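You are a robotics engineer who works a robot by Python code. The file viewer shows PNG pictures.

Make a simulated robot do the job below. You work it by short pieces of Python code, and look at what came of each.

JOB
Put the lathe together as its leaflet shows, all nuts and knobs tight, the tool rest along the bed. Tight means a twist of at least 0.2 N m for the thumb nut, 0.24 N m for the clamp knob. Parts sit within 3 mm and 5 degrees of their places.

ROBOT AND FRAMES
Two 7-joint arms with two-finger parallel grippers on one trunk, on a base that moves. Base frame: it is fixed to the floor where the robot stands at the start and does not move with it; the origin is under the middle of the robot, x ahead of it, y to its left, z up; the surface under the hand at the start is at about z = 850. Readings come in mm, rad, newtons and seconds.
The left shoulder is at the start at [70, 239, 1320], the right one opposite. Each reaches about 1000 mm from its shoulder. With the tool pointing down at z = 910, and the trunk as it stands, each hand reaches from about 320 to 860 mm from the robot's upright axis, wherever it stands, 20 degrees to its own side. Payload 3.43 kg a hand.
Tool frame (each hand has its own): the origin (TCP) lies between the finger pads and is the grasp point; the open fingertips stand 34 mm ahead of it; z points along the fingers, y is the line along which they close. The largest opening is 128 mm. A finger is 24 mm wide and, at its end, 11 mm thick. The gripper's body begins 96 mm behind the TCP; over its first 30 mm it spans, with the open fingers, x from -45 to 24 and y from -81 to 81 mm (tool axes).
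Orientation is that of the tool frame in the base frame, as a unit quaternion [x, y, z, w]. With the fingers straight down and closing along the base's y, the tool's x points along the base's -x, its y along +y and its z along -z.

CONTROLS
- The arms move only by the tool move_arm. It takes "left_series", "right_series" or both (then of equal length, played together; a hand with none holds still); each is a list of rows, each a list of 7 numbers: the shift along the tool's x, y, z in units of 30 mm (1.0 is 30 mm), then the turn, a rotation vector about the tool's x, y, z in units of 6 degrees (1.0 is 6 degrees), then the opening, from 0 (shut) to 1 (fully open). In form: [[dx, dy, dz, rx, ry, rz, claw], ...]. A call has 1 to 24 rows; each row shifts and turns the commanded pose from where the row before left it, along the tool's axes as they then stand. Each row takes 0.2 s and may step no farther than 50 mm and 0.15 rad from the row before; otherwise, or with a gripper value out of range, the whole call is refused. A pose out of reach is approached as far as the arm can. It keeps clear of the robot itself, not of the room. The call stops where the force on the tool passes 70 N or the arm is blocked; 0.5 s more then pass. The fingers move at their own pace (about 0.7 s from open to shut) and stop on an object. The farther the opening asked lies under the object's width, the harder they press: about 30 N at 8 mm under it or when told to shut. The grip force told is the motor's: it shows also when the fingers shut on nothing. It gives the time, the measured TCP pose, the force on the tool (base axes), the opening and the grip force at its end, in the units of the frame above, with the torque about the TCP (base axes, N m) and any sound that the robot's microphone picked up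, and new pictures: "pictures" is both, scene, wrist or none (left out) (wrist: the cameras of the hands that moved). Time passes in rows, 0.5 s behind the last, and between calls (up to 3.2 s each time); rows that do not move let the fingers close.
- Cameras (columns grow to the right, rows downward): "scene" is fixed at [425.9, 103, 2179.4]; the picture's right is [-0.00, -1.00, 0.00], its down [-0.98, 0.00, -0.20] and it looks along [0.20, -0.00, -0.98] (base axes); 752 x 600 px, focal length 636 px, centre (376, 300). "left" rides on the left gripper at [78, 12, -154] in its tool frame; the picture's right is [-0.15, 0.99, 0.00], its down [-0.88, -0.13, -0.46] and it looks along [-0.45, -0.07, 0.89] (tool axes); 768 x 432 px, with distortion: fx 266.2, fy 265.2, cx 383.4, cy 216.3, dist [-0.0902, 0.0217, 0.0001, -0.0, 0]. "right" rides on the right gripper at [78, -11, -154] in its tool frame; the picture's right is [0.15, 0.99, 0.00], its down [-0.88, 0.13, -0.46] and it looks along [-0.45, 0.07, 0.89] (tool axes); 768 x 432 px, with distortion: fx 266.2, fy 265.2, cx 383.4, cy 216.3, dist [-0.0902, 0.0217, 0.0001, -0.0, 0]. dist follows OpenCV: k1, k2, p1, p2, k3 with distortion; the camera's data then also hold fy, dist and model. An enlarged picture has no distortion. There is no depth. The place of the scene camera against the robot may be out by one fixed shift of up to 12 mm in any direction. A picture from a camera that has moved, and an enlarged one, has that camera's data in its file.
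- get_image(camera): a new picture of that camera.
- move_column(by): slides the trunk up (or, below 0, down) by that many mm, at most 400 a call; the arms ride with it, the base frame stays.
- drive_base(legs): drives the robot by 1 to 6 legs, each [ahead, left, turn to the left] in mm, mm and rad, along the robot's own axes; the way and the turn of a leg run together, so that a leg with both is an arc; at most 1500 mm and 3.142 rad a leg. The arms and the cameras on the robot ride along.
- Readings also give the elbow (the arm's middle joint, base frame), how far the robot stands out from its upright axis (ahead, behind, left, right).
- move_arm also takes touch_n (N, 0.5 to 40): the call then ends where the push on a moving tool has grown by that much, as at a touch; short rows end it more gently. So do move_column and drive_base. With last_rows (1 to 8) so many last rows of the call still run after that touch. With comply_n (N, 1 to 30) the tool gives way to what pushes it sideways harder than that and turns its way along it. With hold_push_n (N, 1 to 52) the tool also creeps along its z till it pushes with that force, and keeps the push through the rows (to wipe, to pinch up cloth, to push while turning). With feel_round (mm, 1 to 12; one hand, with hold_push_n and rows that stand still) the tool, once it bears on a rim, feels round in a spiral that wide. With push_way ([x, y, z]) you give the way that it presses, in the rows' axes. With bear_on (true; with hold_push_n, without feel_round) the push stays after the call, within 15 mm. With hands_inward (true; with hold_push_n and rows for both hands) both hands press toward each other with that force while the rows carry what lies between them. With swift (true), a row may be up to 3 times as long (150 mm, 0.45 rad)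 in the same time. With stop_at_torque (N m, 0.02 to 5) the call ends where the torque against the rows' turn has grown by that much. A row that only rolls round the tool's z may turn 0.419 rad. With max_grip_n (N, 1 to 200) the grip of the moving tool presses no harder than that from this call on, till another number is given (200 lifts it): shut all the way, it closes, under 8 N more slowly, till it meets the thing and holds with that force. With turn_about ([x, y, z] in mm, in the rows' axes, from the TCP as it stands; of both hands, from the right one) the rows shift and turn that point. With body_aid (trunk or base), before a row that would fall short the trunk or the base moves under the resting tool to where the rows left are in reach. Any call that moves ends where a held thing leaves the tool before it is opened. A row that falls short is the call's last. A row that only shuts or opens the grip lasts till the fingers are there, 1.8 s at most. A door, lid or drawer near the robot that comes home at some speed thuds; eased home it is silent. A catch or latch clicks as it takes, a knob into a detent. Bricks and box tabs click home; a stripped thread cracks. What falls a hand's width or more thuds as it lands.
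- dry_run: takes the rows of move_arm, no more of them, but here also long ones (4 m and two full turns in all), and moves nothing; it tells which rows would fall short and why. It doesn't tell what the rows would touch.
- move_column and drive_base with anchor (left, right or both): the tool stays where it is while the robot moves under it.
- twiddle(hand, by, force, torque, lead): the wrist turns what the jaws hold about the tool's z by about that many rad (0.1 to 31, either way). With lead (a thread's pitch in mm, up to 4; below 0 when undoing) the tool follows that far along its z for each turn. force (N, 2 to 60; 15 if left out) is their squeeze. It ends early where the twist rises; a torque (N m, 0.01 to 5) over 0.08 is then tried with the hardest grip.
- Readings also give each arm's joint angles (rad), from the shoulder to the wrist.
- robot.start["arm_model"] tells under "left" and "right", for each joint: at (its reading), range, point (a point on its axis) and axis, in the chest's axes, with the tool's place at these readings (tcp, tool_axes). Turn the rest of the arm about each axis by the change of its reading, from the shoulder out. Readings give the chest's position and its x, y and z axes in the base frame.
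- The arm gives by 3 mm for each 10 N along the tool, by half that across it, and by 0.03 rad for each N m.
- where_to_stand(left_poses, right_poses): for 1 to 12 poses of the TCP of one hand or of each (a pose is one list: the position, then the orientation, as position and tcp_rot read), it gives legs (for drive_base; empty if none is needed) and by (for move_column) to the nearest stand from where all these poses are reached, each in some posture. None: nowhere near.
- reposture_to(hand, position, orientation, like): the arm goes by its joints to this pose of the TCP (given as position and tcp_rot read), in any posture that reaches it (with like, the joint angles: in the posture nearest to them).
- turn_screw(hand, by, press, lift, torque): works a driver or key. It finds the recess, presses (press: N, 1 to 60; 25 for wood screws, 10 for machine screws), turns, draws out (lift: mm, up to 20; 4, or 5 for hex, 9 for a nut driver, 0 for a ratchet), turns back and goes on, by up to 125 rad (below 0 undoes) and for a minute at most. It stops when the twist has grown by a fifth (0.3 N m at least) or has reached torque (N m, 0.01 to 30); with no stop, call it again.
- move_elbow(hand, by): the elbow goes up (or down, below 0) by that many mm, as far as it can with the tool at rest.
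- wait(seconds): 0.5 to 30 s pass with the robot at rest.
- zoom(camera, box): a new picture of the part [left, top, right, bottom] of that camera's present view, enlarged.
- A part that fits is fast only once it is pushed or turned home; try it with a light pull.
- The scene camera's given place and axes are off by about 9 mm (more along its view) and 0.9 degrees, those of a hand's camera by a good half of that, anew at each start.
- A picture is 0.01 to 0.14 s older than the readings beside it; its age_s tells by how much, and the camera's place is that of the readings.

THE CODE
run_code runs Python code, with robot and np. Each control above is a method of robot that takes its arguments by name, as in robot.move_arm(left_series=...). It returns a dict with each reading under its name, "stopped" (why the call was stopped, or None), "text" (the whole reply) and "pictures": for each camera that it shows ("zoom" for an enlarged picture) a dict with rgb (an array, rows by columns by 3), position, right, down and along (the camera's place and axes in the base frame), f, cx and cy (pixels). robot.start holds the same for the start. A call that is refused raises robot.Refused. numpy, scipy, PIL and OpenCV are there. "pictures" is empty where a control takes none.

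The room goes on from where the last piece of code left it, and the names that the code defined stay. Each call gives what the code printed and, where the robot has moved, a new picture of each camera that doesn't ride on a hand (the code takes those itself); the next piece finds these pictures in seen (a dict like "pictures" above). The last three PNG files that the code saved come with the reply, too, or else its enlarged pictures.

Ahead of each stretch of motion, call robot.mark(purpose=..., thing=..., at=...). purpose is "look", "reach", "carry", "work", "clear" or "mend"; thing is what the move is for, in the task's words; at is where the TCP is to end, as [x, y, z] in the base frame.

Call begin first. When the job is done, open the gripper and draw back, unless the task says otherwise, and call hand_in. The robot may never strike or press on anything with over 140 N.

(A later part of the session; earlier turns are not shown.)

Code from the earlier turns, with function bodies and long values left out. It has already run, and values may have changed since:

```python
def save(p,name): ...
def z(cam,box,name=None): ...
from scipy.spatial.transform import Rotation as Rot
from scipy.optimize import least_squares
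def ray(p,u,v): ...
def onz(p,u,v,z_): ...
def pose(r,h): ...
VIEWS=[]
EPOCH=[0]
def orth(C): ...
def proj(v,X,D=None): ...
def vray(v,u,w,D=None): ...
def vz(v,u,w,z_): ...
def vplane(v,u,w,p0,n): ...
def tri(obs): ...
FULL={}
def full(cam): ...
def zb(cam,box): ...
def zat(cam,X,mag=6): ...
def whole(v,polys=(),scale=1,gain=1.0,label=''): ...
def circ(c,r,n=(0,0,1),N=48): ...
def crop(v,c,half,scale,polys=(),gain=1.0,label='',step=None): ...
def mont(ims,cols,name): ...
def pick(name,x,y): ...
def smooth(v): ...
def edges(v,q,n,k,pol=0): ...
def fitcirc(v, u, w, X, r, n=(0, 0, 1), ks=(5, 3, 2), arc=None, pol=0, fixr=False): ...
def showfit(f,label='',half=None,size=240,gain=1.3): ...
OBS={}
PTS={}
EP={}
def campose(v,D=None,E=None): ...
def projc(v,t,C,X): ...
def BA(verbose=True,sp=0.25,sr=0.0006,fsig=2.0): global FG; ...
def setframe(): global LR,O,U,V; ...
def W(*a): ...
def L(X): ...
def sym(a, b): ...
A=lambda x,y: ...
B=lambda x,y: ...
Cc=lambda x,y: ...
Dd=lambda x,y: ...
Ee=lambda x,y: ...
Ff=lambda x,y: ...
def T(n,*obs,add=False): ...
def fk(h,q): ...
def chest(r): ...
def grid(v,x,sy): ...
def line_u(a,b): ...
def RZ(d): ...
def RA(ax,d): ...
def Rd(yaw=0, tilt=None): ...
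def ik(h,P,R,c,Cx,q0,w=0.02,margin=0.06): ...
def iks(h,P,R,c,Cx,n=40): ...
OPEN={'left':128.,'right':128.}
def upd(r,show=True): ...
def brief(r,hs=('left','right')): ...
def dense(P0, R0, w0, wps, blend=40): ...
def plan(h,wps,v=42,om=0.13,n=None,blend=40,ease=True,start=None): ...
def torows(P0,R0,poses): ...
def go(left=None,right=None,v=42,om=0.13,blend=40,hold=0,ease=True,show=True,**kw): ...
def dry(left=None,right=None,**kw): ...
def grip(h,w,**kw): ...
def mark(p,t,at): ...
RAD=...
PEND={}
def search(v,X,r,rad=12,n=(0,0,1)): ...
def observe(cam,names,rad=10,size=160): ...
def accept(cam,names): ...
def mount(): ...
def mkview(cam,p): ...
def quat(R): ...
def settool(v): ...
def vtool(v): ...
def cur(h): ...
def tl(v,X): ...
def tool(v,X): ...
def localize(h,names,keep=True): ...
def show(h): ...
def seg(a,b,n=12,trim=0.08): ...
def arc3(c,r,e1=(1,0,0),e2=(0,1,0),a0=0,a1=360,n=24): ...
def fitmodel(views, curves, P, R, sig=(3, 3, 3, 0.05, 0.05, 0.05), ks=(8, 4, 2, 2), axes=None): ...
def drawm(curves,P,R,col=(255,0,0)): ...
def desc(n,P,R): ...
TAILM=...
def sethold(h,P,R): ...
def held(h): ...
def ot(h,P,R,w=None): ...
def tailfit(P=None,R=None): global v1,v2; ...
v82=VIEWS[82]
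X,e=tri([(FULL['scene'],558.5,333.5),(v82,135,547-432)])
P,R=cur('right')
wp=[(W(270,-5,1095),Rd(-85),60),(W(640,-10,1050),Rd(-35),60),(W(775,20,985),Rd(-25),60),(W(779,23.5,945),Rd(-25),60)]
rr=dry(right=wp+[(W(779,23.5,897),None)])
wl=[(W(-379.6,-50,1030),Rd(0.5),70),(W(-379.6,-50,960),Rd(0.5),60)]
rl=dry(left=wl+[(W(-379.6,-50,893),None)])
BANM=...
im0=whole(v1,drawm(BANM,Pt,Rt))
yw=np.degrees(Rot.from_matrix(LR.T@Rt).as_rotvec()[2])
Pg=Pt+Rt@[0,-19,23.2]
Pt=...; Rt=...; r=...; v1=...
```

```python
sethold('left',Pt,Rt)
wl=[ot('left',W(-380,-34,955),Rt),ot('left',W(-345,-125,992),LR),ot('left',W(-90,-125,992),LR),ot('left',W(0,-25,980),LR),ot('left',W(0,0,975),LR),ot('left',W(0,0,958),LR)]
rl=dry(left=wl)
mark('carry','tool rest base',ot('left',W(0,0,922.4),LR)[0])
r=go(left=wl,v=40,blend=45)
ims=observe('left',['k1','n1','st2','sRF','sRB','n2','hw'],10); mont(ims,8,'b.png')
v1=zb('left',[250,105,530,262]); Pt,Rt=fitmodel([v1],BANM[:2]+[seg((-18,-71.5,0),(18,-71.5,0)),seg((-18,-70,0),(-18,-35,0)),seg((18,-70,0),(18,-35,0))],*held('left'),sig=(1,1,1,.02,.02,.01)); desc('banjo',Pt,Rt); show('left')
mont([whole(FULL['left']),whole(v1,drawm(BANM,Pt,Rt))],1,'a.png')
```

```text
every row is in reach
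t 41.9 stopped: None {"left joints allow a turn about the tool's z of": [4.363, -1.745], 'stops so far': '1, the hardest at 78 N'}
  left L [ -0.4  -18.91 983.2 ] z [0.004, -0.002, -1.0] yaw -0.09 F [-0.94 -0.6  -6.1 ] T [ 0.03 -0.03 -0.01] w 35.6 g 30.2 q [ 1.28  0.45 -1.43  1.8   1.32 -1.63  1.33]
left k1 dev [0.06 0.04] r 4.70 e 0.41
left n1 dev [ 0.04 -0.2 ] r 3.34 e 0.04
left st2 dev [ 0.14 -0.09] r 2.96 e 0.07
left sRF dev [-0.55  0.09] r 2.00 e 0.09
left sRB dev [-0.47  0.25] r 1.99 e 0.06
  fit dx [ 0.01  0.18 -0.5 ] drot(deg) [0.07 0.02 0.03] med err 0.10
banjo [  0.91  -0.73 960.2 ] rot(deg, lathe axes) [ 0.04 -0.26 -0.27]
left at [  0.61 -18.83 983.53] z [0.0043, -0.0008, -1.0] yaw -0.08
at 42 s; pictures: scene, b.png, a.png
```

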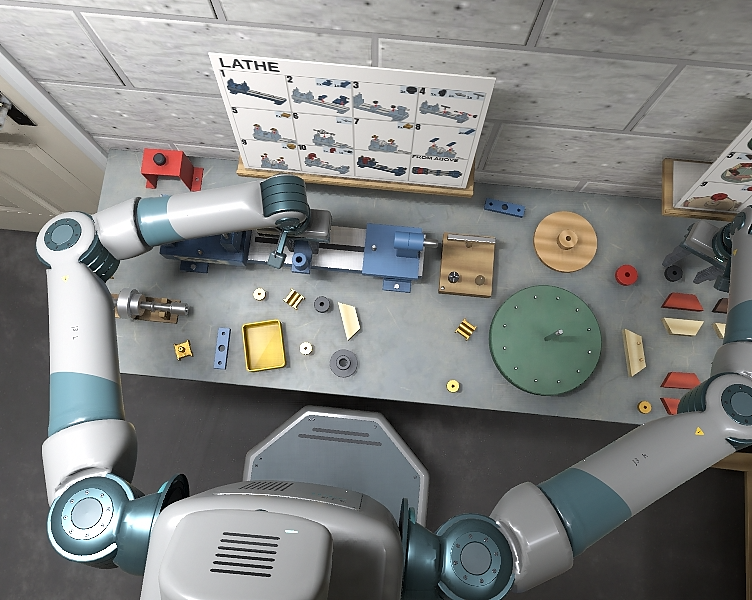

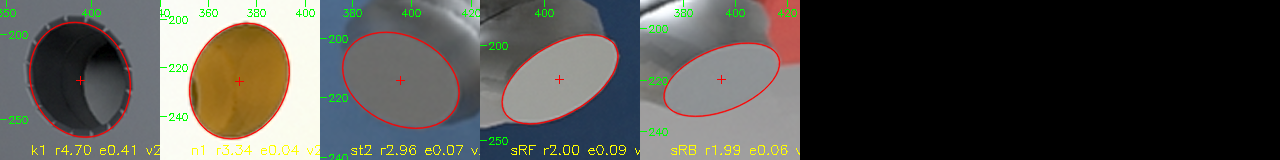

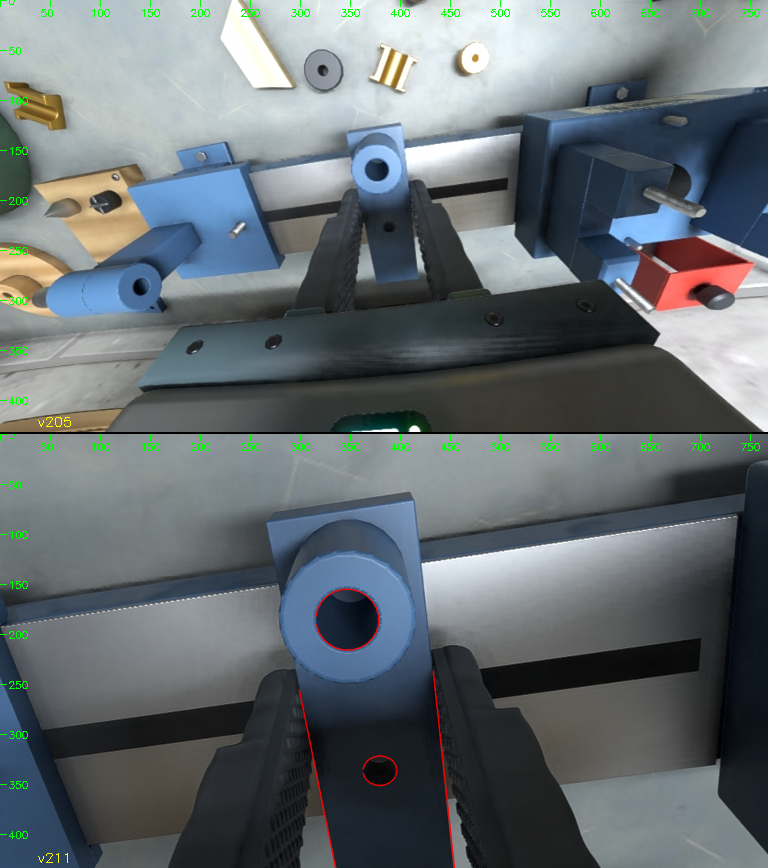

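```python
localize('left',['n1','st2','sRF','sRB'])
BANM2=BANM[:2]+[seg((-18,-71.5,0),(18,-71.5,0)),seg((-18,-70,0),(-18,-35,0)),seg((18,-70,0),(18,-35,0))]
def banfit():
    global v1
    v1=zb('left',[250,105,530,262]); Pt,Rt=fitmodel([v1],BANM2,*held('left'),sig=(1,1,1,.02,.02,.01)); desc('banjo',Pt,Rt); sethold('left',Pt,Rt); show('left'); return Pt,Rt
Pt,Rt=banfit()
# free views of the headstock and ls1 for later
KEEP={}; KEEP['hs_l']=zb('left',[530,120,730,330]); KEEP['ls1']=zb('left',[330,30,458,102])
r=go(left=[ot('left',W(0,0,957),LR),ot('left',W(0,0,920),LR)],v=6,om=0.02,blend=1,touch_n=8)
ims=observe('left',['n1','st2','sRF','sRB','st1'],10); mont(ims,8,'b.png')
Pt,Rt=banfit()
mont([whole(v1,drawm(BANM,Pt,Rt))],1,'a.png')
```

```text
localized left [-0.05 -0.07 -0.04  0.17 -0.04 -0.34] res 1.4
  fit dx [ 0.02  0.17 -0.48] drot(deg) [0.07 0.03 0.02] med err 0.10
banjo [  0.95  -0.55 959.88] rot(deg, lathe axes) [ 0.05 -0.26 -0.28]
left at [  0.65 -18.65 983.2 ] z [0.0044, -0.0008, -1.0] yaw -0.08
t 43.4 stopped: stopped in row 4 (left hand): the force on the tool changed by as much as was asked; the commanded pose now lies on the row's line, as far along as the tool got {"left joints allow a turn about the tool's z of": [4.363, -1.745], 'stops so far': '1, the hardest at 78 N', 'stopped in row 4 (left hand)': "the force on the tool changed by as much as was asked; the commanded pose now lies on the row's line, as far along as the tool got"}
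  left L [ -0.65 -17.53 975.5 ] z [-0.008, -0.0, -1.0] yaw 0.37 F [ 0.38 -0.76 -5.7 ] T [ 0.02  0.01 -0.01] w 35.6 g 30.0 q [ 1.27  0.45 -1.45  1.79  1.3  -1.62  1.33]
left n1 dev [-0.35  0.86] r 3.34 e 0.05
left st2 dev [-0.03  0.96] r 2.97 e 0.05
left sRF dev [-0.97  1.25] r 2.00 e 0.08
left sRB dev [-0.8  1.4] r 1.98 e 0.07
left st1 dev [-1.03  1.68] r 3.09 e 0.63
  fit dx [ 0.05  0.   -0.2 ] drot(deg) [ 0.01 -0.01  0.  ] med err 0.11
banjo [ -0.21   1.91 952.12] rot(deg, lathe axes) [0.1  0.38 0.1 ]
left at [ -0.17 -16.2  975.63] z [-0.0071, -0.0001, -1.0] yaw 0.30
at 43 s; pictures: scene, b.png, a.png
```

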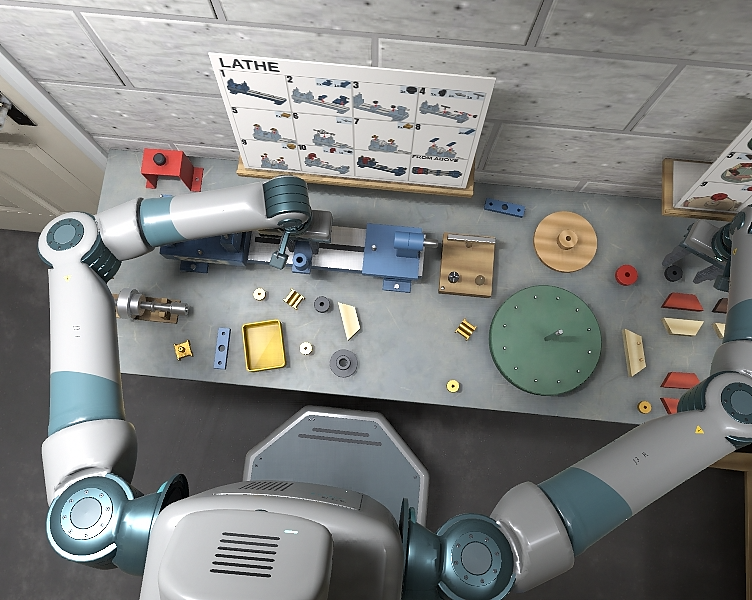

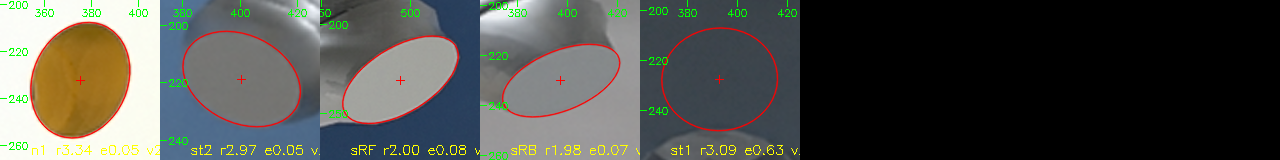

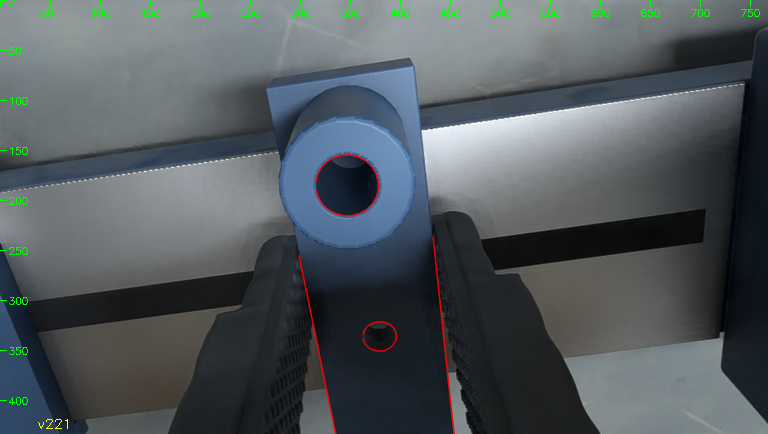

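```python
localize('left',['n1','st2','sRF','sRB']); Pt,Rt=banfit()
P,R=cur('left'); d=W(0,0,0)-Pt; d[2]=0; print(d@LR)
r=go(left=[(P+d+[0,0,-0.3],R),(P+d+[0,0,-1.0],R),(P+d+[0,0,-33],R)],v=4,om=0.02,blend=0.2,touch_n=8,ease=False)
ims=observe('left',['n1','st2','sRF','sRB','st1'],10); mont(ims,8,'b.png')
Pt,Rt=banfit()
mont([whole(v1,drawm(BANM,Pt,Rt))],1,'a.png')
```

```text
localized left [-0.12 -0.15  0.29 -0.89 -0.2  -0.41] res 0.87
  fit dx [ 0.    0.01 -0.09] drot(deg) [-0.02  0.01 -0.  ] med err 0.11
banjo [  0.07   1.08 951.64] rot(deg, lathe axes) [0.09 0.38 0.11]
left at [  0.11 -17.04 975.23] z [-0.007, 0.0, -1.0] yaw 0.32
[-0.07 -1.08  0.  ]
t 45.5 stopped: None {"left joints allow a turn about the tool's z of": [4.363, -1.92], 'stops so far': '1, the hardest at 78 N'}
  left L [ -0.69 -19.04 946.  ] z [-0.004, 0.002, -1.0] yaw 0.37 F [-1.77  1.52  1.6 ] T [-0.17 -0.09 -0.05] w 35.6 g 29.5 q [ 1.23  0.45 -1.47  1.77  1.25 -1.58  1.32]
left n1 dev [0.38 0.39] r 3.34 e 0.05
left st2 dev [-0.03  0.43] r 2.96 e 0.07
left sRB dev [ 0.7  -0.27] r 1.96 e 0.09
left st1 dev [0.09 0.35] r 2.97 e 0.09
  fit dx [-0.03 -0.04  0.46] drot(deg) [ 0.02 -0.16  0.07] med err 0.14
banjo [ -0.59  -0.06 922.7 ] rot(deg, lathe axes) [0.21 0.05 0.21]
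left at [ -0.6  -18.19 945.81] z [-0.0038, 0.0018, -1.0] yaw 0.34
at 46 s; pictures: scene, b.png, a.png
```

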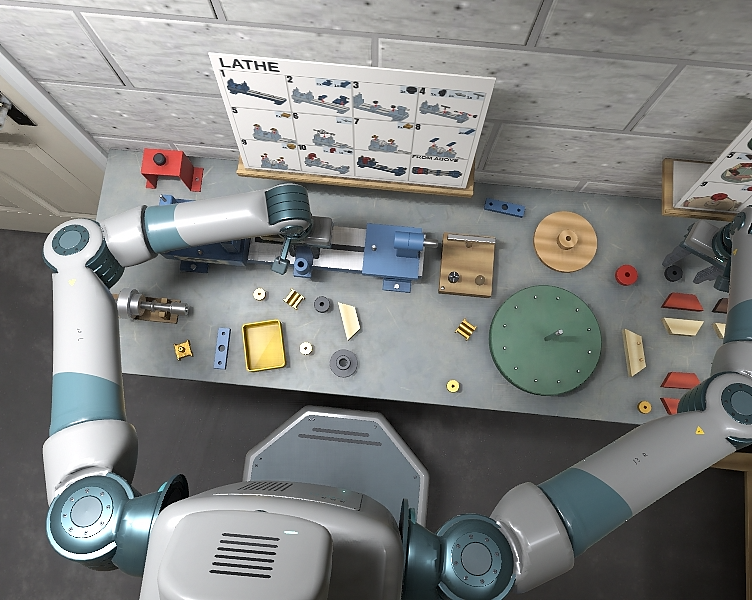

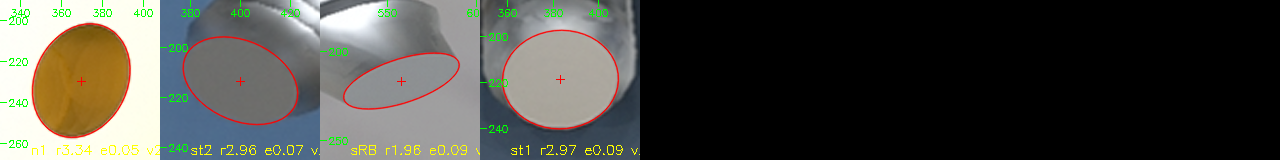

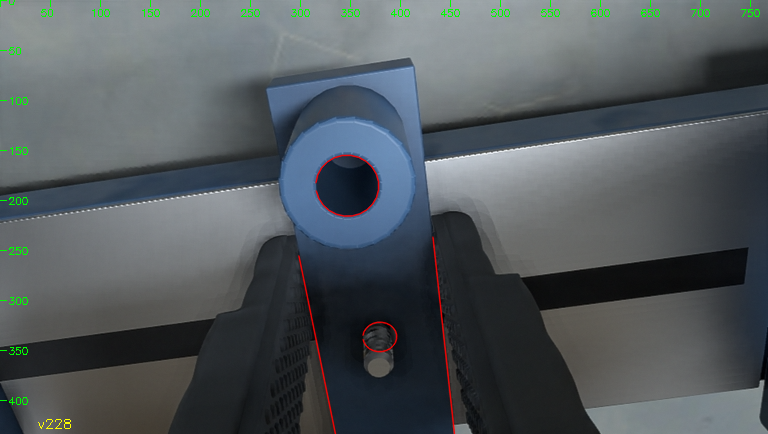

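```python
localize('left',['n1','st2','sRB','st1'])
full('scene'); vs=zb('scene',[245,275,370,375])
def ring(c,r,z_): return circ(np.r_[c[:2],z_],r)
def fingers(P,R,w):
    out=[]
    for s in(-1,1): out.append((np.array([[12,s*w/2,34],[12,s*(w/2+11),34],[-12,s*(w/2+11),34],[-12,s*w/2,34],[12,s*w/2,34]])@R.T+P,(0,255,255)))
    return out
Pk=PTS['k1']+[0,0,25]
mont([whole(vs,fingers(Pk,Rd(-45),50),scale=1.3)],1,'a.png')
vt=zat('left',W(140,0,930)); vk=zat('left',PTS['k1'])
mont([crop(vt,proj(vt,W(140,0,930)),(90,70),5,[W(140,-4,z_) for z_ in (922,926,930,934)]),crop(vk,proj(vk,PTS['k1']),(150,115),3,gain=1.8)],1,'b.png')
```

```text
localized left [ 0.47  0.07 -0.63 -0.42  0.16  0.24] res 0.42
at 46 s; pictures: a.png, b.png
```

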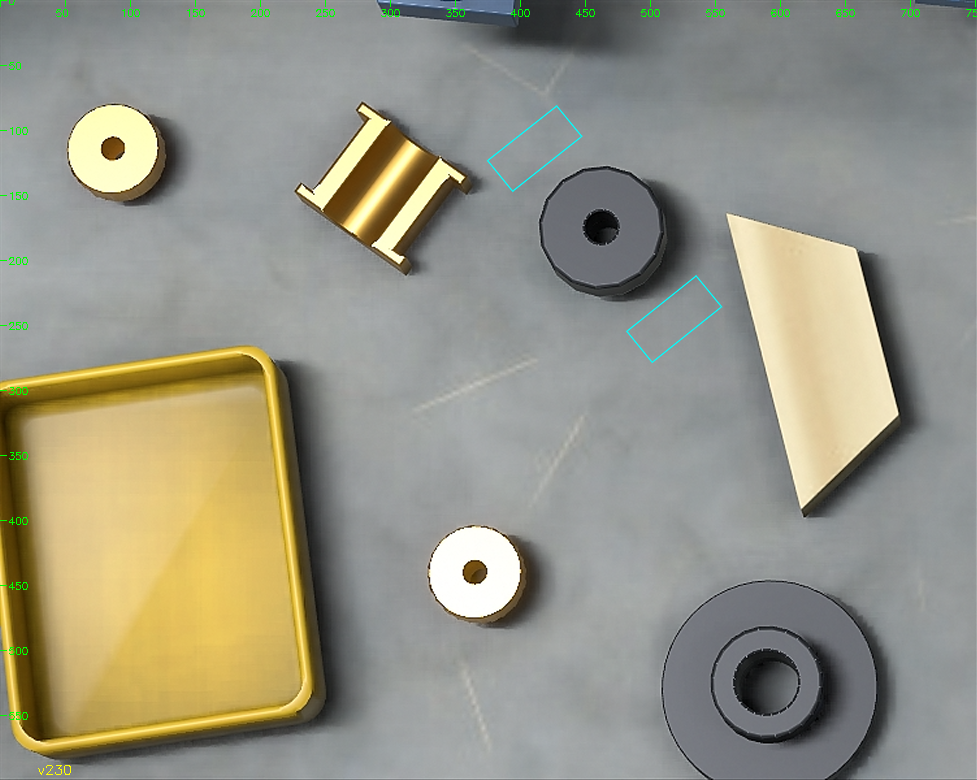

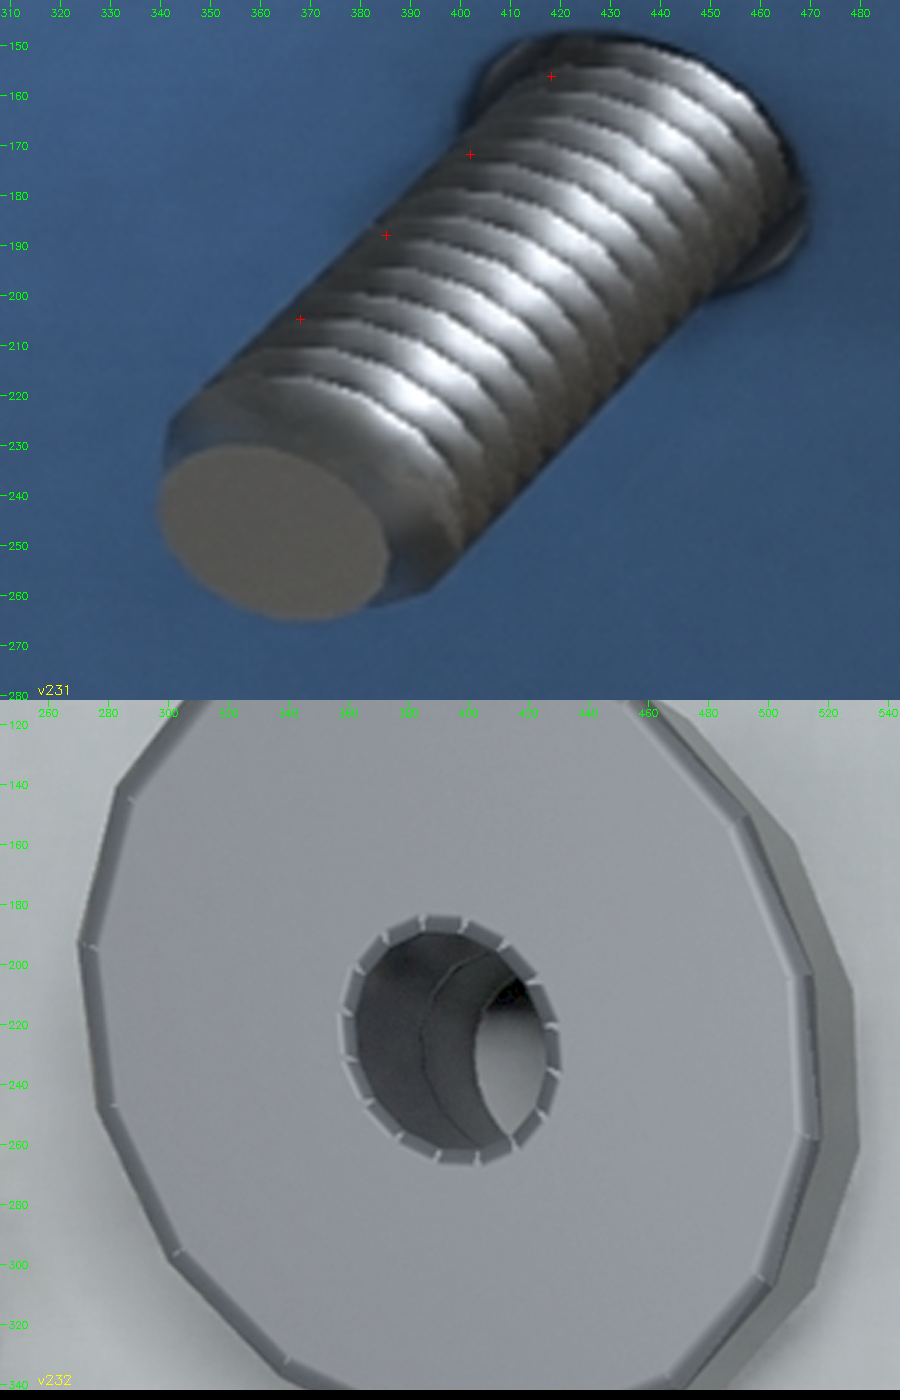

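```python
P,R=cur('left'); mark('clear','tool rest base',P+[0,0,60])
r=grip('left',50)
mark('reach','clamp knob',PTS['k1']+[0,0,24])
k=L(PTS['k1'])
r=go(left=[(P+[0,0,72],R,50),(W(k[0],k[1],1010),Rd(-40),50),(W(k[0],k[1],935),Rd(-52),50)],v=36,blend=35)
ims=observe('left',['k1','n1','n2','st1','st2'],10); mont(ims,8,'b.png')
mont([whole(FULL['left'])],1,'a.png')
```

```text
t 47.0 stopped: None {"left joints allow a turn about the tool's z of": [4.363, -1.92], 'stops so far': '1, the hardest at 78 N'}
  left L [ -0.49 -19.02 946.3 ] z [-0.008, 0.002, -1.0] yaw 0.25 F [-0.48 -0.25  0.5 ] T [-0.01 -0.   -0.03] w 49.7 g 0.0 q [ 1.23  0.45 -1.47  1.77  1.25 -1.59  1.32]
t 50.0 stopped: None {"left joints allow a turn about the tool's z of": [3.84, -2.443], 'stops so far': '1, the hardest at 78 N'}
  left L [  38.95 -118.15  931.5 ] z [0.003, 0.003, -1.0] yaw -51.82 F [ 0.45 -0.46  0.3 ] T [-0.    0.01  0.02] w 49.7 g 0.0 q [ 1.22  0.4  -1.58  2.01  1.2  -1.57  0.71]
left k1 dev [-0.22  0.05] r 4.58 e 0.38
left n1 dev [-0.44 -0.21] r 3.38 e 0.07
left n2 dev [-0.33 -0.41] r 3.37 e 0.04
left st1 dev [-0.26  0.07] r 2.97 e 0.09
left st2 dev [1.32 2.09] r 3.03 e 0.30
at 50 s; pictures: scene, b.png, a.png
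```

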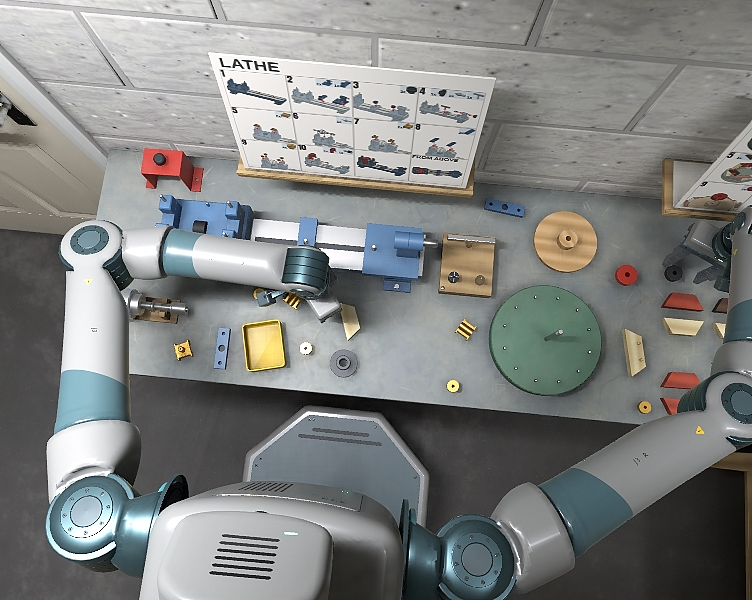

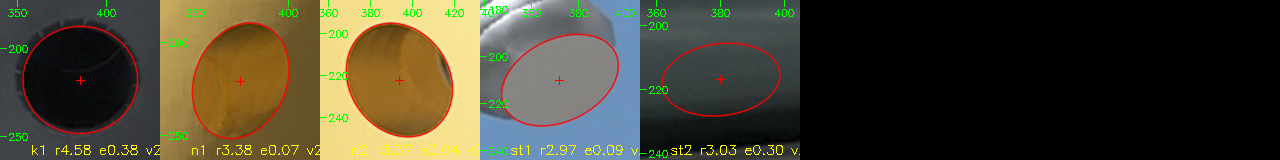

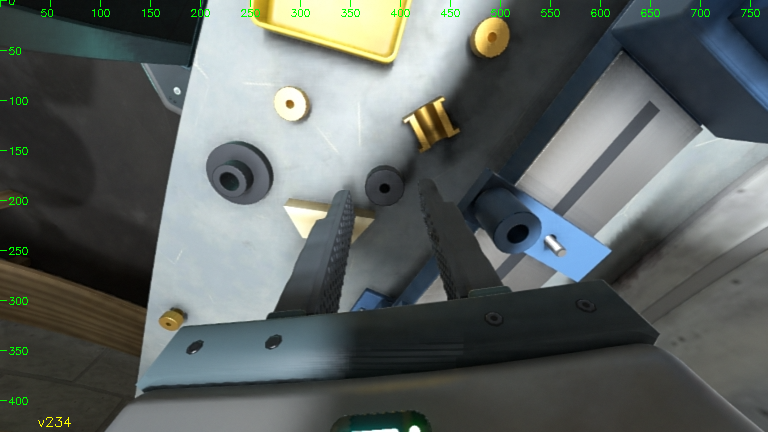

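```python
localize('left',['k1','n1','n2','st1']); show('left')
vk=zat('left',PTS['k1']); vh=zat('left',PTS['hw']-[0,0,10],5); KEEP['ls1b']=zb('left',[368,86,496,158])
k=PTS['k1']; hw=PTS['hw']
pk=[circ(k,17),(circ(k-[0,0,13],17),(0,255,255)),(circ(k-[0,0,22],10),(0,255,0))]
ph=[circ(hw,14.5),(circ(hw-[0,0,14],14.5),(0,255,255)),(circ(hw-[0,0,14],28),(0,255,255)),(circ(hw-[0,0,24],28),(0,255,0))]
mont([whole(vk,pk,scale=1.4,gain=1.8),whole(vh,ph,scale=1.4,gain=1.8)],1,'a.png')
```

```text
localized left [-0.22 -0.47  0.02  0.11 -0.33 -0.36] res 1.63
left at [  39.89 -117.37  932.25] z [0.0028, 0.0037, -1.0] yaw -51.81
at 50 s; pictures: a.png
```

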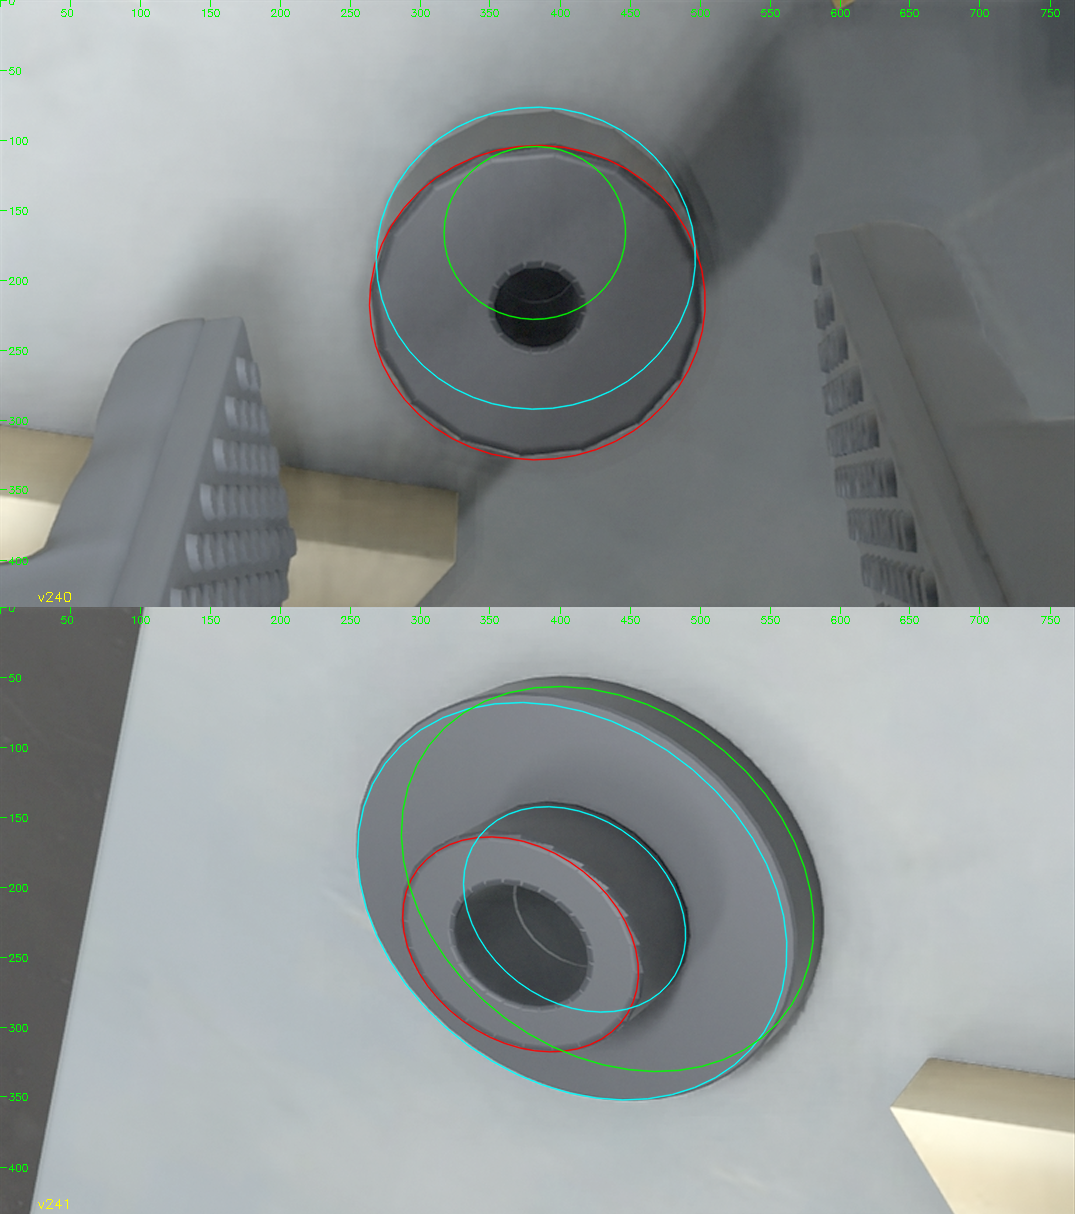

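```python
k=PTS['k1']; Pg=k+[0,0,23.5]
r=go(left=[(Pg+[0,0,20],Rd(-52),48),(Pg,Rd(-52),46)],v=15,blend=3,touch_n=8)
if not r['stopped']:
    r=grip('left',0)
    def knobfit(h,X,r_=4.3,mag=6,n=None,rad=20):
        v=zat(h,X,mag); n=cur(h)[1][:,2] if n is None else n
        f=fitcirc(v,*search(v,X,r_,rad,n),X,r_,n,ks=(2,2)); return f
    f=knobfit('left',k); P,R=cur('left'); print('knob in tool',R.T@(f['c']-P),f['r']); show('left')
    v=f['v']; mont([whole(v,[circ(f['c'],f['r']),circ(f['c'],17)],scale=1.4,gain=1.8)],1,'a.png')
```

```text
t 52.1 stopped: None {"left joints allow a turn about the tool's z of": [3.84, -2.618], 'stops so far': '1, the hardest at 78 N'}
  left L [  42.28 -117.3   895.3 ] z [-0.003, -0.001, -1.0] yaw -51.92 F [ 0.49  0.15 -0.1 ] T [ 0.04 -0.03  0.  ] w 46.0 g 0.0 q [ 1.16  0.39 -1.61  1.96  1.15 -1.53  0.68]
t 52.9 stopped: None {"left joints allow a turn about the tool's z of": [3.84, -2.618], 'stops so far': '1, the hardest at 78 N'}
  left L [  42.3  -117.49  895.4 ] z [-0.003, -0.003, -1.0] yaw -51.92 F [-0.51  0.05  0.5 ] T [0. 0. 0.] w 32.5 g 30.2 q [ 1.16  0.39 -1.61  1.96  1.15 -1.53  0.68]
knob in tool [-0.05 -0.04 23.04] 4.342328427888222
left at [  43.07 -117.47  895.43] z [-0.0031, -0.0033, -1.0] yaw -51.90
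at 53 s; pictures: scene, a.png
```

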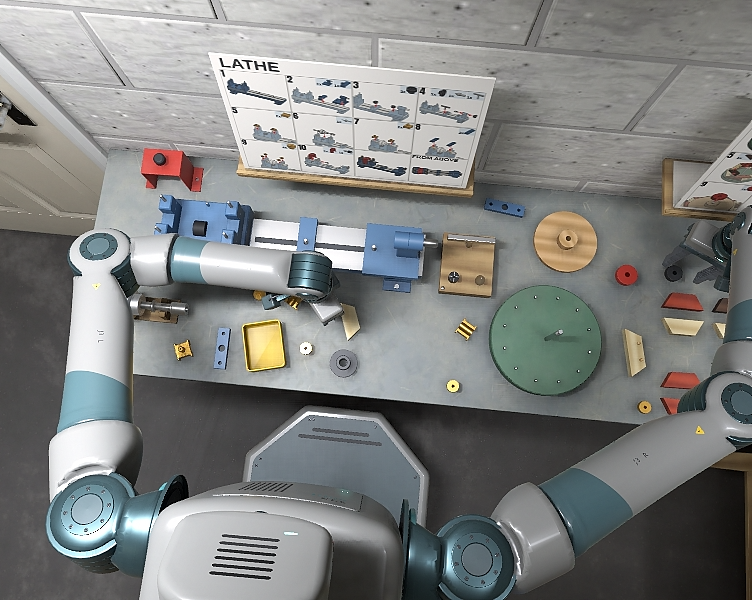

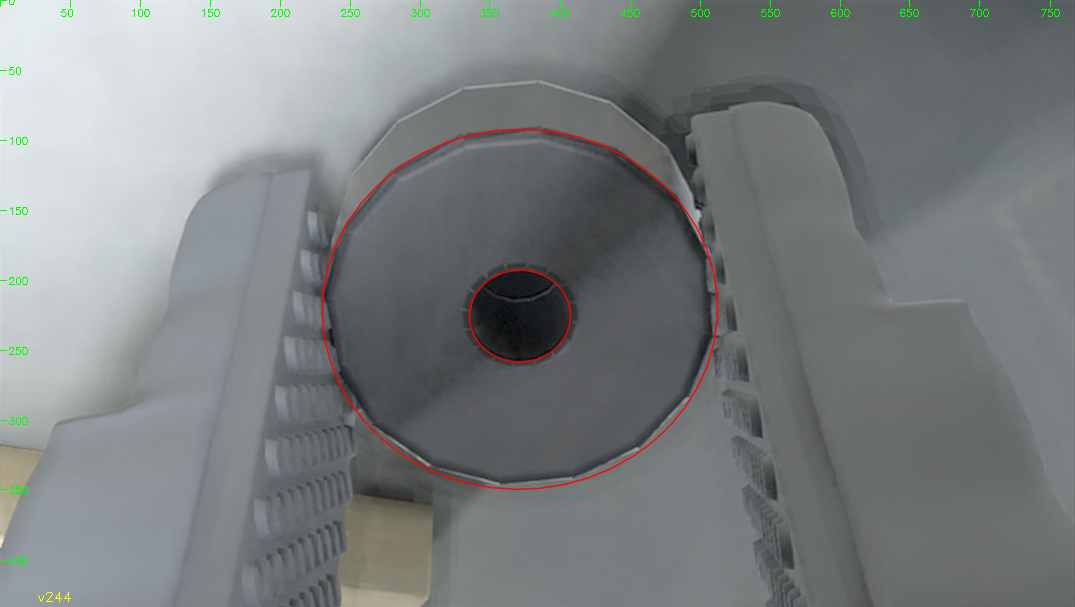

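```python
sethold('left',f['c'],cur('left')[1])
mark('carry','clamp knob',W(0,0,968))
r=go(left=[(W(42,-116,1000),Rd(-45)),(W(15,-45,1026),Rd(-10)),(W(0,0,1015),Rd(0)),(W(0,0,987.5),Rd(0))],v=36,blend=30)
ims=observe('left',['n1','st2','sRF','sRB'],8); mont(ims,8,'b.png'); localize('left',['n1','st2','sRF','sRB'])
P,R=cur('left'); f=knobfit('left',held('left')[0]); print('knob in tool',R.T@(f['c']-P),f['r'],'bottom',L(f['c']+22*R[:,2])); show('left')
v=zat('left',f['c'],4); mont([whole(v,[circ(f['c'],f['r']),circ(f['c'],17)],scale=1.4,gain=1.8)],1,'a.png')
```

```text
t 55.8 stopped: None {"left joints allow a turn about the tool's z of": [4.189, -1.92], 'stops so far': '1, the hardest at 78 N'}
  left L [ -1.43   0.49 986.8 ] z [0.002, 0.002, -1.0] yaw -0.09 F [-0.28 -0.23  0.  ] T [ 0.01 -0.01  0.01] w 32.5 g 30.0 q [ 1.28  0.44 -1.42  1.74  1.32 -1.63  1.27]
left n1 dev [-0.43  0.67] r 3.35 e 0.04
left st2 dev [0.06 0.89] r 2.97 e 0.05
left sRF dev [ 0.04 -0.68] r 1.96 e 0.29
left sRB dev [-1.35  1.41] r 2.01 e 0.08
localized left [-1.38  6.54 -2.61  0.95  0.51  0.21] res 10.66
knob in tool [ 0.52  0.34 23.04] 4.422978928051088 bottom [ -1.59  -0.16 941.87]
left at [ -1.41   0.58 986.91] z [0.0037, -0.0049, -1.0] yaw -0.30
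at 56 s; pictures: scene, b.png, a.png
```

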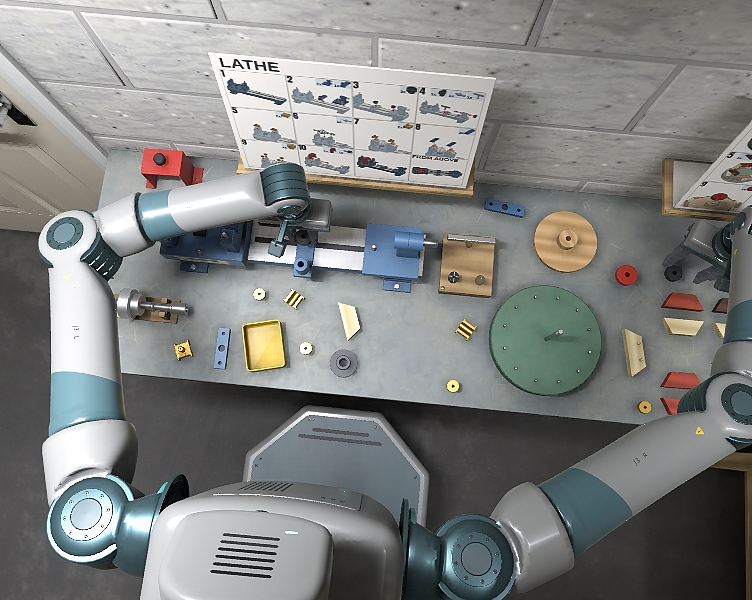

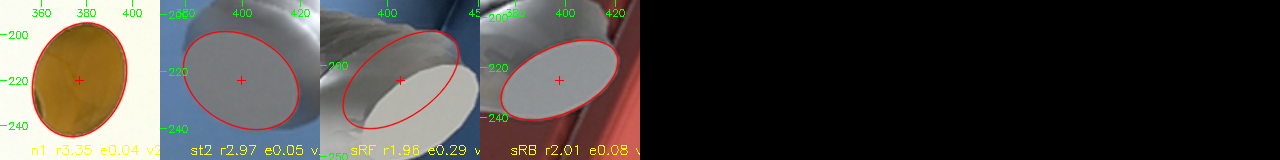

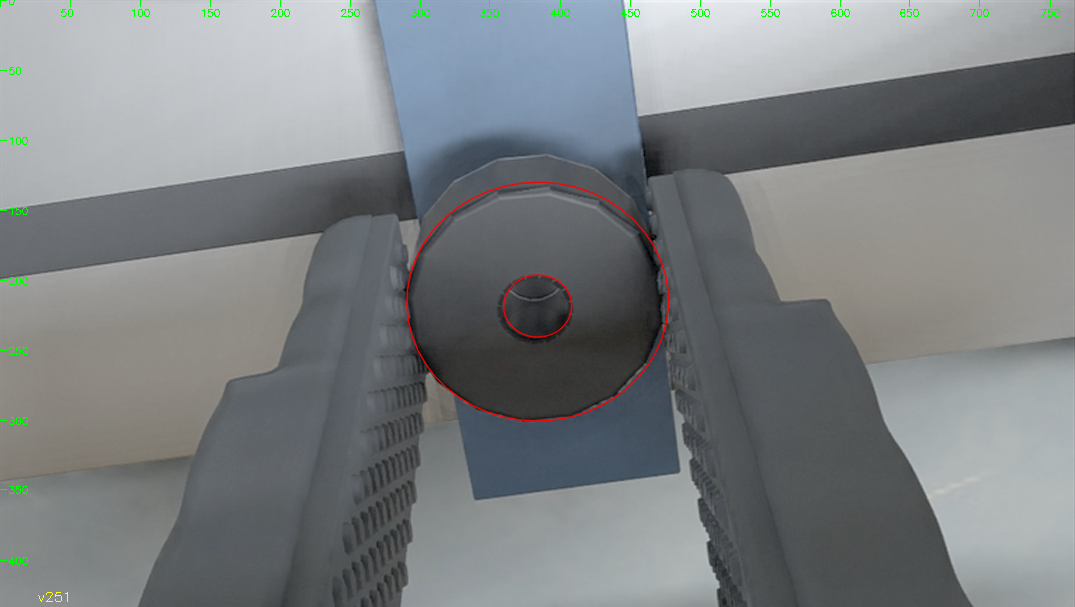

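```python
def dropobs(h,ep=None):
    ep=EPOCH[0] if ep is None else ep
    for n in OBS: OBS[n]=[o for o in OBS[n] if not(o[0]['cam']==h and o[0]['epoch']==ep)]
    EP.pop((h,ep),None)
import itertools, io, contextlib
def loc(h,names,rad=9,img='b.png',keep=True):
    dropobs(h); key=(h,EPOCH[0])
    for n in names: PEND.pop((h,n),None)
    with contextlib.redirect_stdout(io.StringIO()): observe(h,names,rad)
    fs={n:PEND[h,n] for n in names if (h,n) in PEND}
    sig=np.array([.0015,.0015,.0015,.6,.6,.6])
    def solve(ns):
        res=lambda e: np.concatenate([(projc(fs[n]['v'],*campose(fs[n]['v'],None,{key:e}),PTS[n])-fs[n]['uv'])/0.8 for n in ns]+[e/sig])
        s=least_squares(res,np.zeros(6),x_scale=sig); return s.x,2*s.cost
    def best():
        good=[n for n,f in fs.items() if f['err']<0.2 and abs(f['r']/RAD[n]-1)<0.08]; b=(np.zeros(6),0,())
        bs=0
        for k in range(len(good),max(0,len(good)-4),-1):
            for ns in itertools.combinations(good,k):
                e,c=solve(ns); sc=14*k-c
                if sc>bs: bs,b=sc,(e,c,ns)
        return b
    e,c,ns=best(); EP[key]=e
    for n in fs:
        if n not in ns:
            v=fs[n]['v']; fs[n]=PEND[h,n]=fitcirc(v,*proj(v,PTS[n]),PTS[n],RAD[n],ks=(2,2))
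    e,c,ns=best(); EP[key]=e
    print('loc',h,ns,'chi2 %.1f'%c,np.r_[e[:3]*1000,e[3:]])
    if img and fs: mont([showfit(f,n+('' if n in ns else ' X'),size=140) for n,f in fs.items()],9,img)
    if keep: accept(h,ns)
    show(h)
loc('left',['n1','st2','sRF','sRB'])
P,R=cur('left'); print('bottom',L(P+45*R[:,2]))
r=go(left=[(W(0,0,986),Rd(0)),(W(0,0,979),Rd(0))],v=2,om=0.02,blend=0.5,touch_n=3)
loc('left',['n1','st2','sRF','sRB']); P,R=cur('left'); print('bottom',L(P+45*R[:,2]))
```

```text
loc left ('n1', 'st2', 'sRF', 'sRB') chi2 4.9 [-0.27  1.07 -0.14 -0.47 -0.23 -0.63]
left at [ -0.98   0.08 986.48] z [0.002, 0.0004, -1.0] yaw -0.16
bottom [ -0.89   0.1  941.48]
t 57.3 stopped: None {"left joints allow a turn about the tool's z of": [4.189, -1.92], 'stops so far': '1, the hardest at 78 N'}
  left L [  0.85   0.83 980.4 ] z [0.002, 0.0, -1.0] yaw -0.21 F [-0.62  0.14  0.9 ] T [ 0.01  0.01 -0.01] w 32.5 g 30.2 q [ 1.28  0.44 -1.43  1.73  1.31 -1.62  1.27]
loc left ('n1', 'st2', 'sRF', 'sRB') chi2 4.9 [-0.82 -0.38  0.22 -0.54 -0.26  0.53]
left at [  0.31   0.54 980.06] z [0.0021, -0.0003, -1.0] yaw -0.18
bottom [  0.41   0.52 935.06]
at 57 s; pictures: scene, b.png
```

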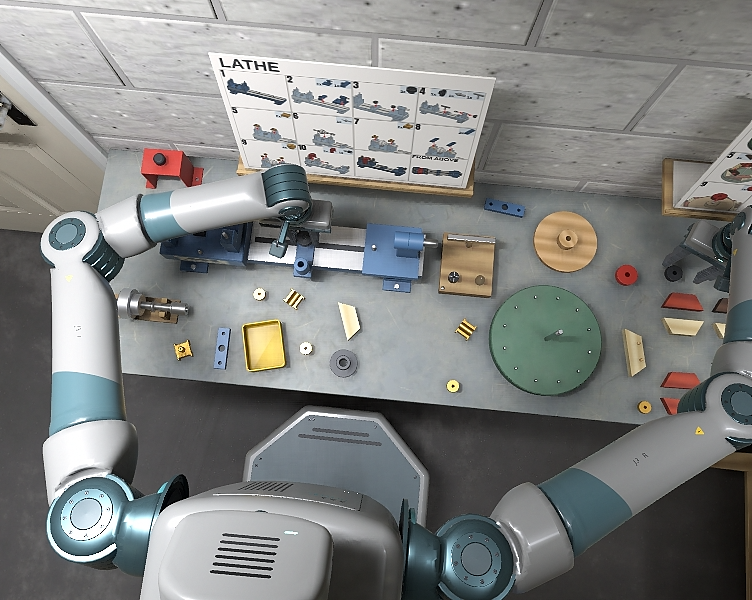

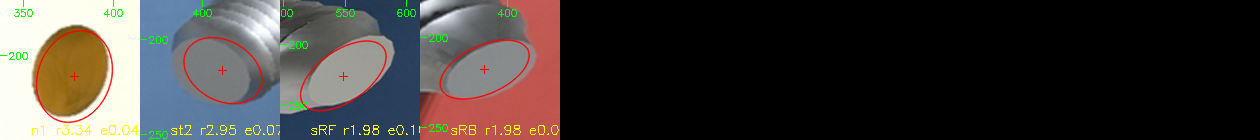

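```python
_showfit=showfit
def showfit(f,label='',**kw):
    g=dict(f); g['c']=vplane(f['v'],*f['uv'],f['c'],f['n']); return _showfit(g,label,**kw)
r=go(left=[(W(0,0.1,976),Rd(0)),(W(0,0.1,965),Rd(0))],v=2,om=0.02,blend=0.5,touch_n=4)
loc('left',['n1','st2','sRF','sRB']); P,R=cur('left'); print('bottom',L(P+45*R[:,2]))
f=knobfit('left',held('left')[0]); print('knob in tool',R.T@(f['c']-P),f['r'])
v=f['v']; mont([whole(v,[circ(f['c'],f['r']),circ(f['c'],17)],scale=1.4,gain=1.8)],1,'a.png')
```

```text
t 59.0 stopped: stopped in row 6 (left hand): the force on the tool changed by as much as was asked; the commanded pose now lies on the row's line, as far along as the tool got {"left joints allow a turn about the tool's z of": [4.189, -1.92], 'stops so far': '1, the hardest at 78 N', 'stopped in row 6 (left hand)': "the force on the tool changed by as much as was asked; the commanded pose now lies on the row's line, as far along as the tool got"}
  left L [ -1.03  -0.47 975.7 ] z [0.002, -0.004, -1.0] yaw 0.37 F [ 0.55 -0.45  0.6 ] T [ 0.01  0.   -0.01] w 32.3 g 30.0 q [ 1.27  0.44 -1.43  1.73  1.3  -1.62  1.28]
loc left ('n1', 'st2', 'sRF', 'sRB') chi2 6.8 [ 0.27 -0.71 -0.35 -0.02 -0.72 -0.23]
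left at [ -0.13   0.12 974.51] z [0.0021, -0.0017, -1.0] yaw 0.30
bottom [ -0.04   0.05 929.51]
knob in tool [ 0.34 -0.03 23.04] 4.254063195863602
at 59 s; pictures: scene, b.png, a.png
```

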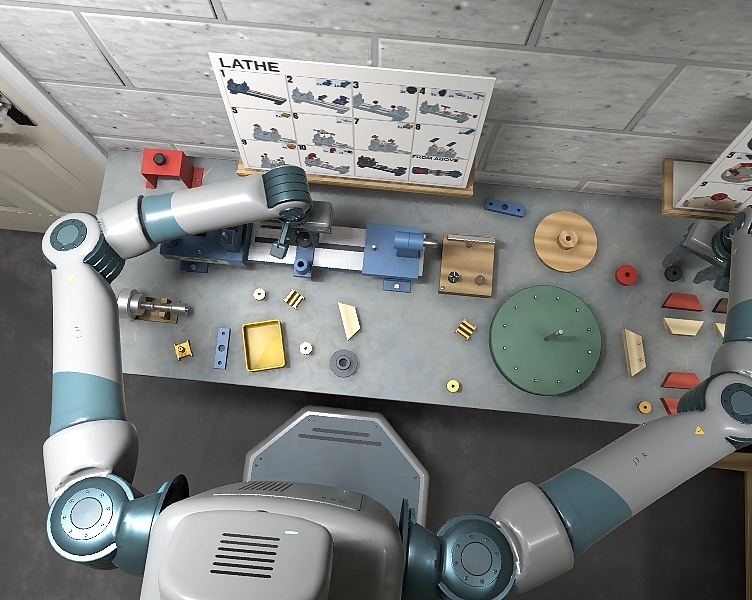

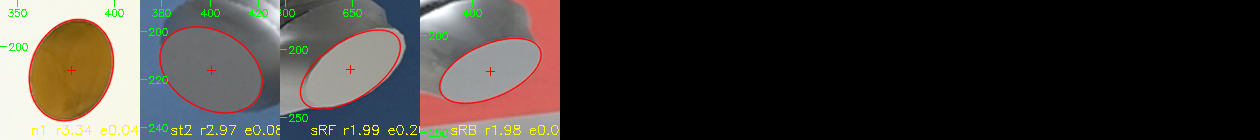

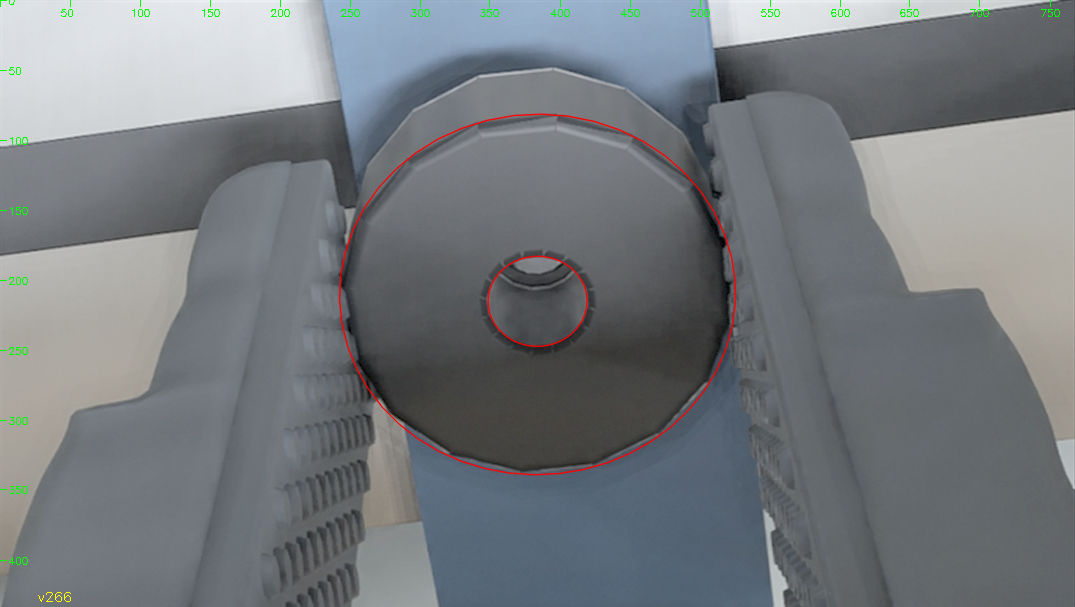

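```python
mark('work','clamp knob',W(0,0,967.5))
r=robot.twiddle(hand='left',by=6.28,lead=1.25,torque=0.34); upd(r); print(r['text'][-900:]); OPEN['left']=r['left_grip_width']
loc('left',['n1','st2','sRF','sRB'])
v=zat('left',W(0,0,950)); mont([whole(v,[circ(W(0,0,951.5),4.3),(circ(W(0,0,950.2),17),(0,255,255)),(circ(W(0,0,938.4),3),(0,255,0))],scale=1.4,gain=1.8)],1,'a.png')
```

```text
t 77.0 stopped: None {'stops so far': '1, the hardest at 78 N', 'fingers rolled': 6.283, 'strokes': 3}
  left L [ -0.97  -0.07 973.8 ] z [-0.004, 0.002, -1.0] yaw -179.63 F [ 0.72 -0.13 -0.4 ] T [-0.02 -0.02 -0.01] w 50.6 g 0.0 q [ 1.29  0.44 -1.47  1.73  1.31 -1.59 -1.86]
  right L [777.92  21.53 942.2 ] z [-0.01, -0.0, -1.0] yaw -25.23 F [-0.17 -0.32  0.  ] T [-0.01 -0.01 -0.01] w 59.5 g 0.0 q [ 1.32  1.06 -1.57  0.85 -1.51  1.33 -2.92]
mean force: [0.22, -0.26, 0.17]
left_wrist_torque: [-0.02, 0.02, -0.01]
left_grip_width: 50.6
left_grasp_force: 0.0
left_joint angles: [1.292, 0.436, -1.466, 1.728, 1.314, -1.595, -1.857]
left_elbow: [696.1, 581.6, 1212.7]
right_position: [732.0, -521.5, 942.2]
right_tcp_rot: [0.269, 0.963, 0.005, -0.001]
right_force: [-0.3, 0.2, 0.0]
right_mean force: [0.1, 0.02, 0.15]
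right_wrist_torque: [-0.01, 0.01, -0.01]
right_grip_width: 59.5
right_grasp_force: 0.0
right_joint angles: [1.318, 1.065, -1.566, 0.853, -1.513, 1.326, -2.925]
right_elbow: [431.4, -387.5, 1260.0]
trunk travel left (down, up): [-800.0, 140.0]
robot x, y, heading: [194.7, 242.8, -0.105]
stands out: [692.0, 299.0, 458.0, 771.0]
chest position: [202.8, 238.7, 1320.3]
chest axes: [[0.9941, -0.1088, -0.0043], [0.1088, 0.9941, 0.0017], [0.0041, -0.0022, 1.0]]
stops so far: 1, the hardest at 78 N
fingers rolled: 6.283
strokes: 3
loc left ('st2', 'sRF', 'sRB') chi2 6.5 [-0.42  0.85 -1.12  0.95 -0.78  0.02]
left at [  0.1    1.36 973.73] z [-0.0034, 0.0004, -1.0] yaw -179.71
at 77 s; pictures: scene, b.png, a.png
```

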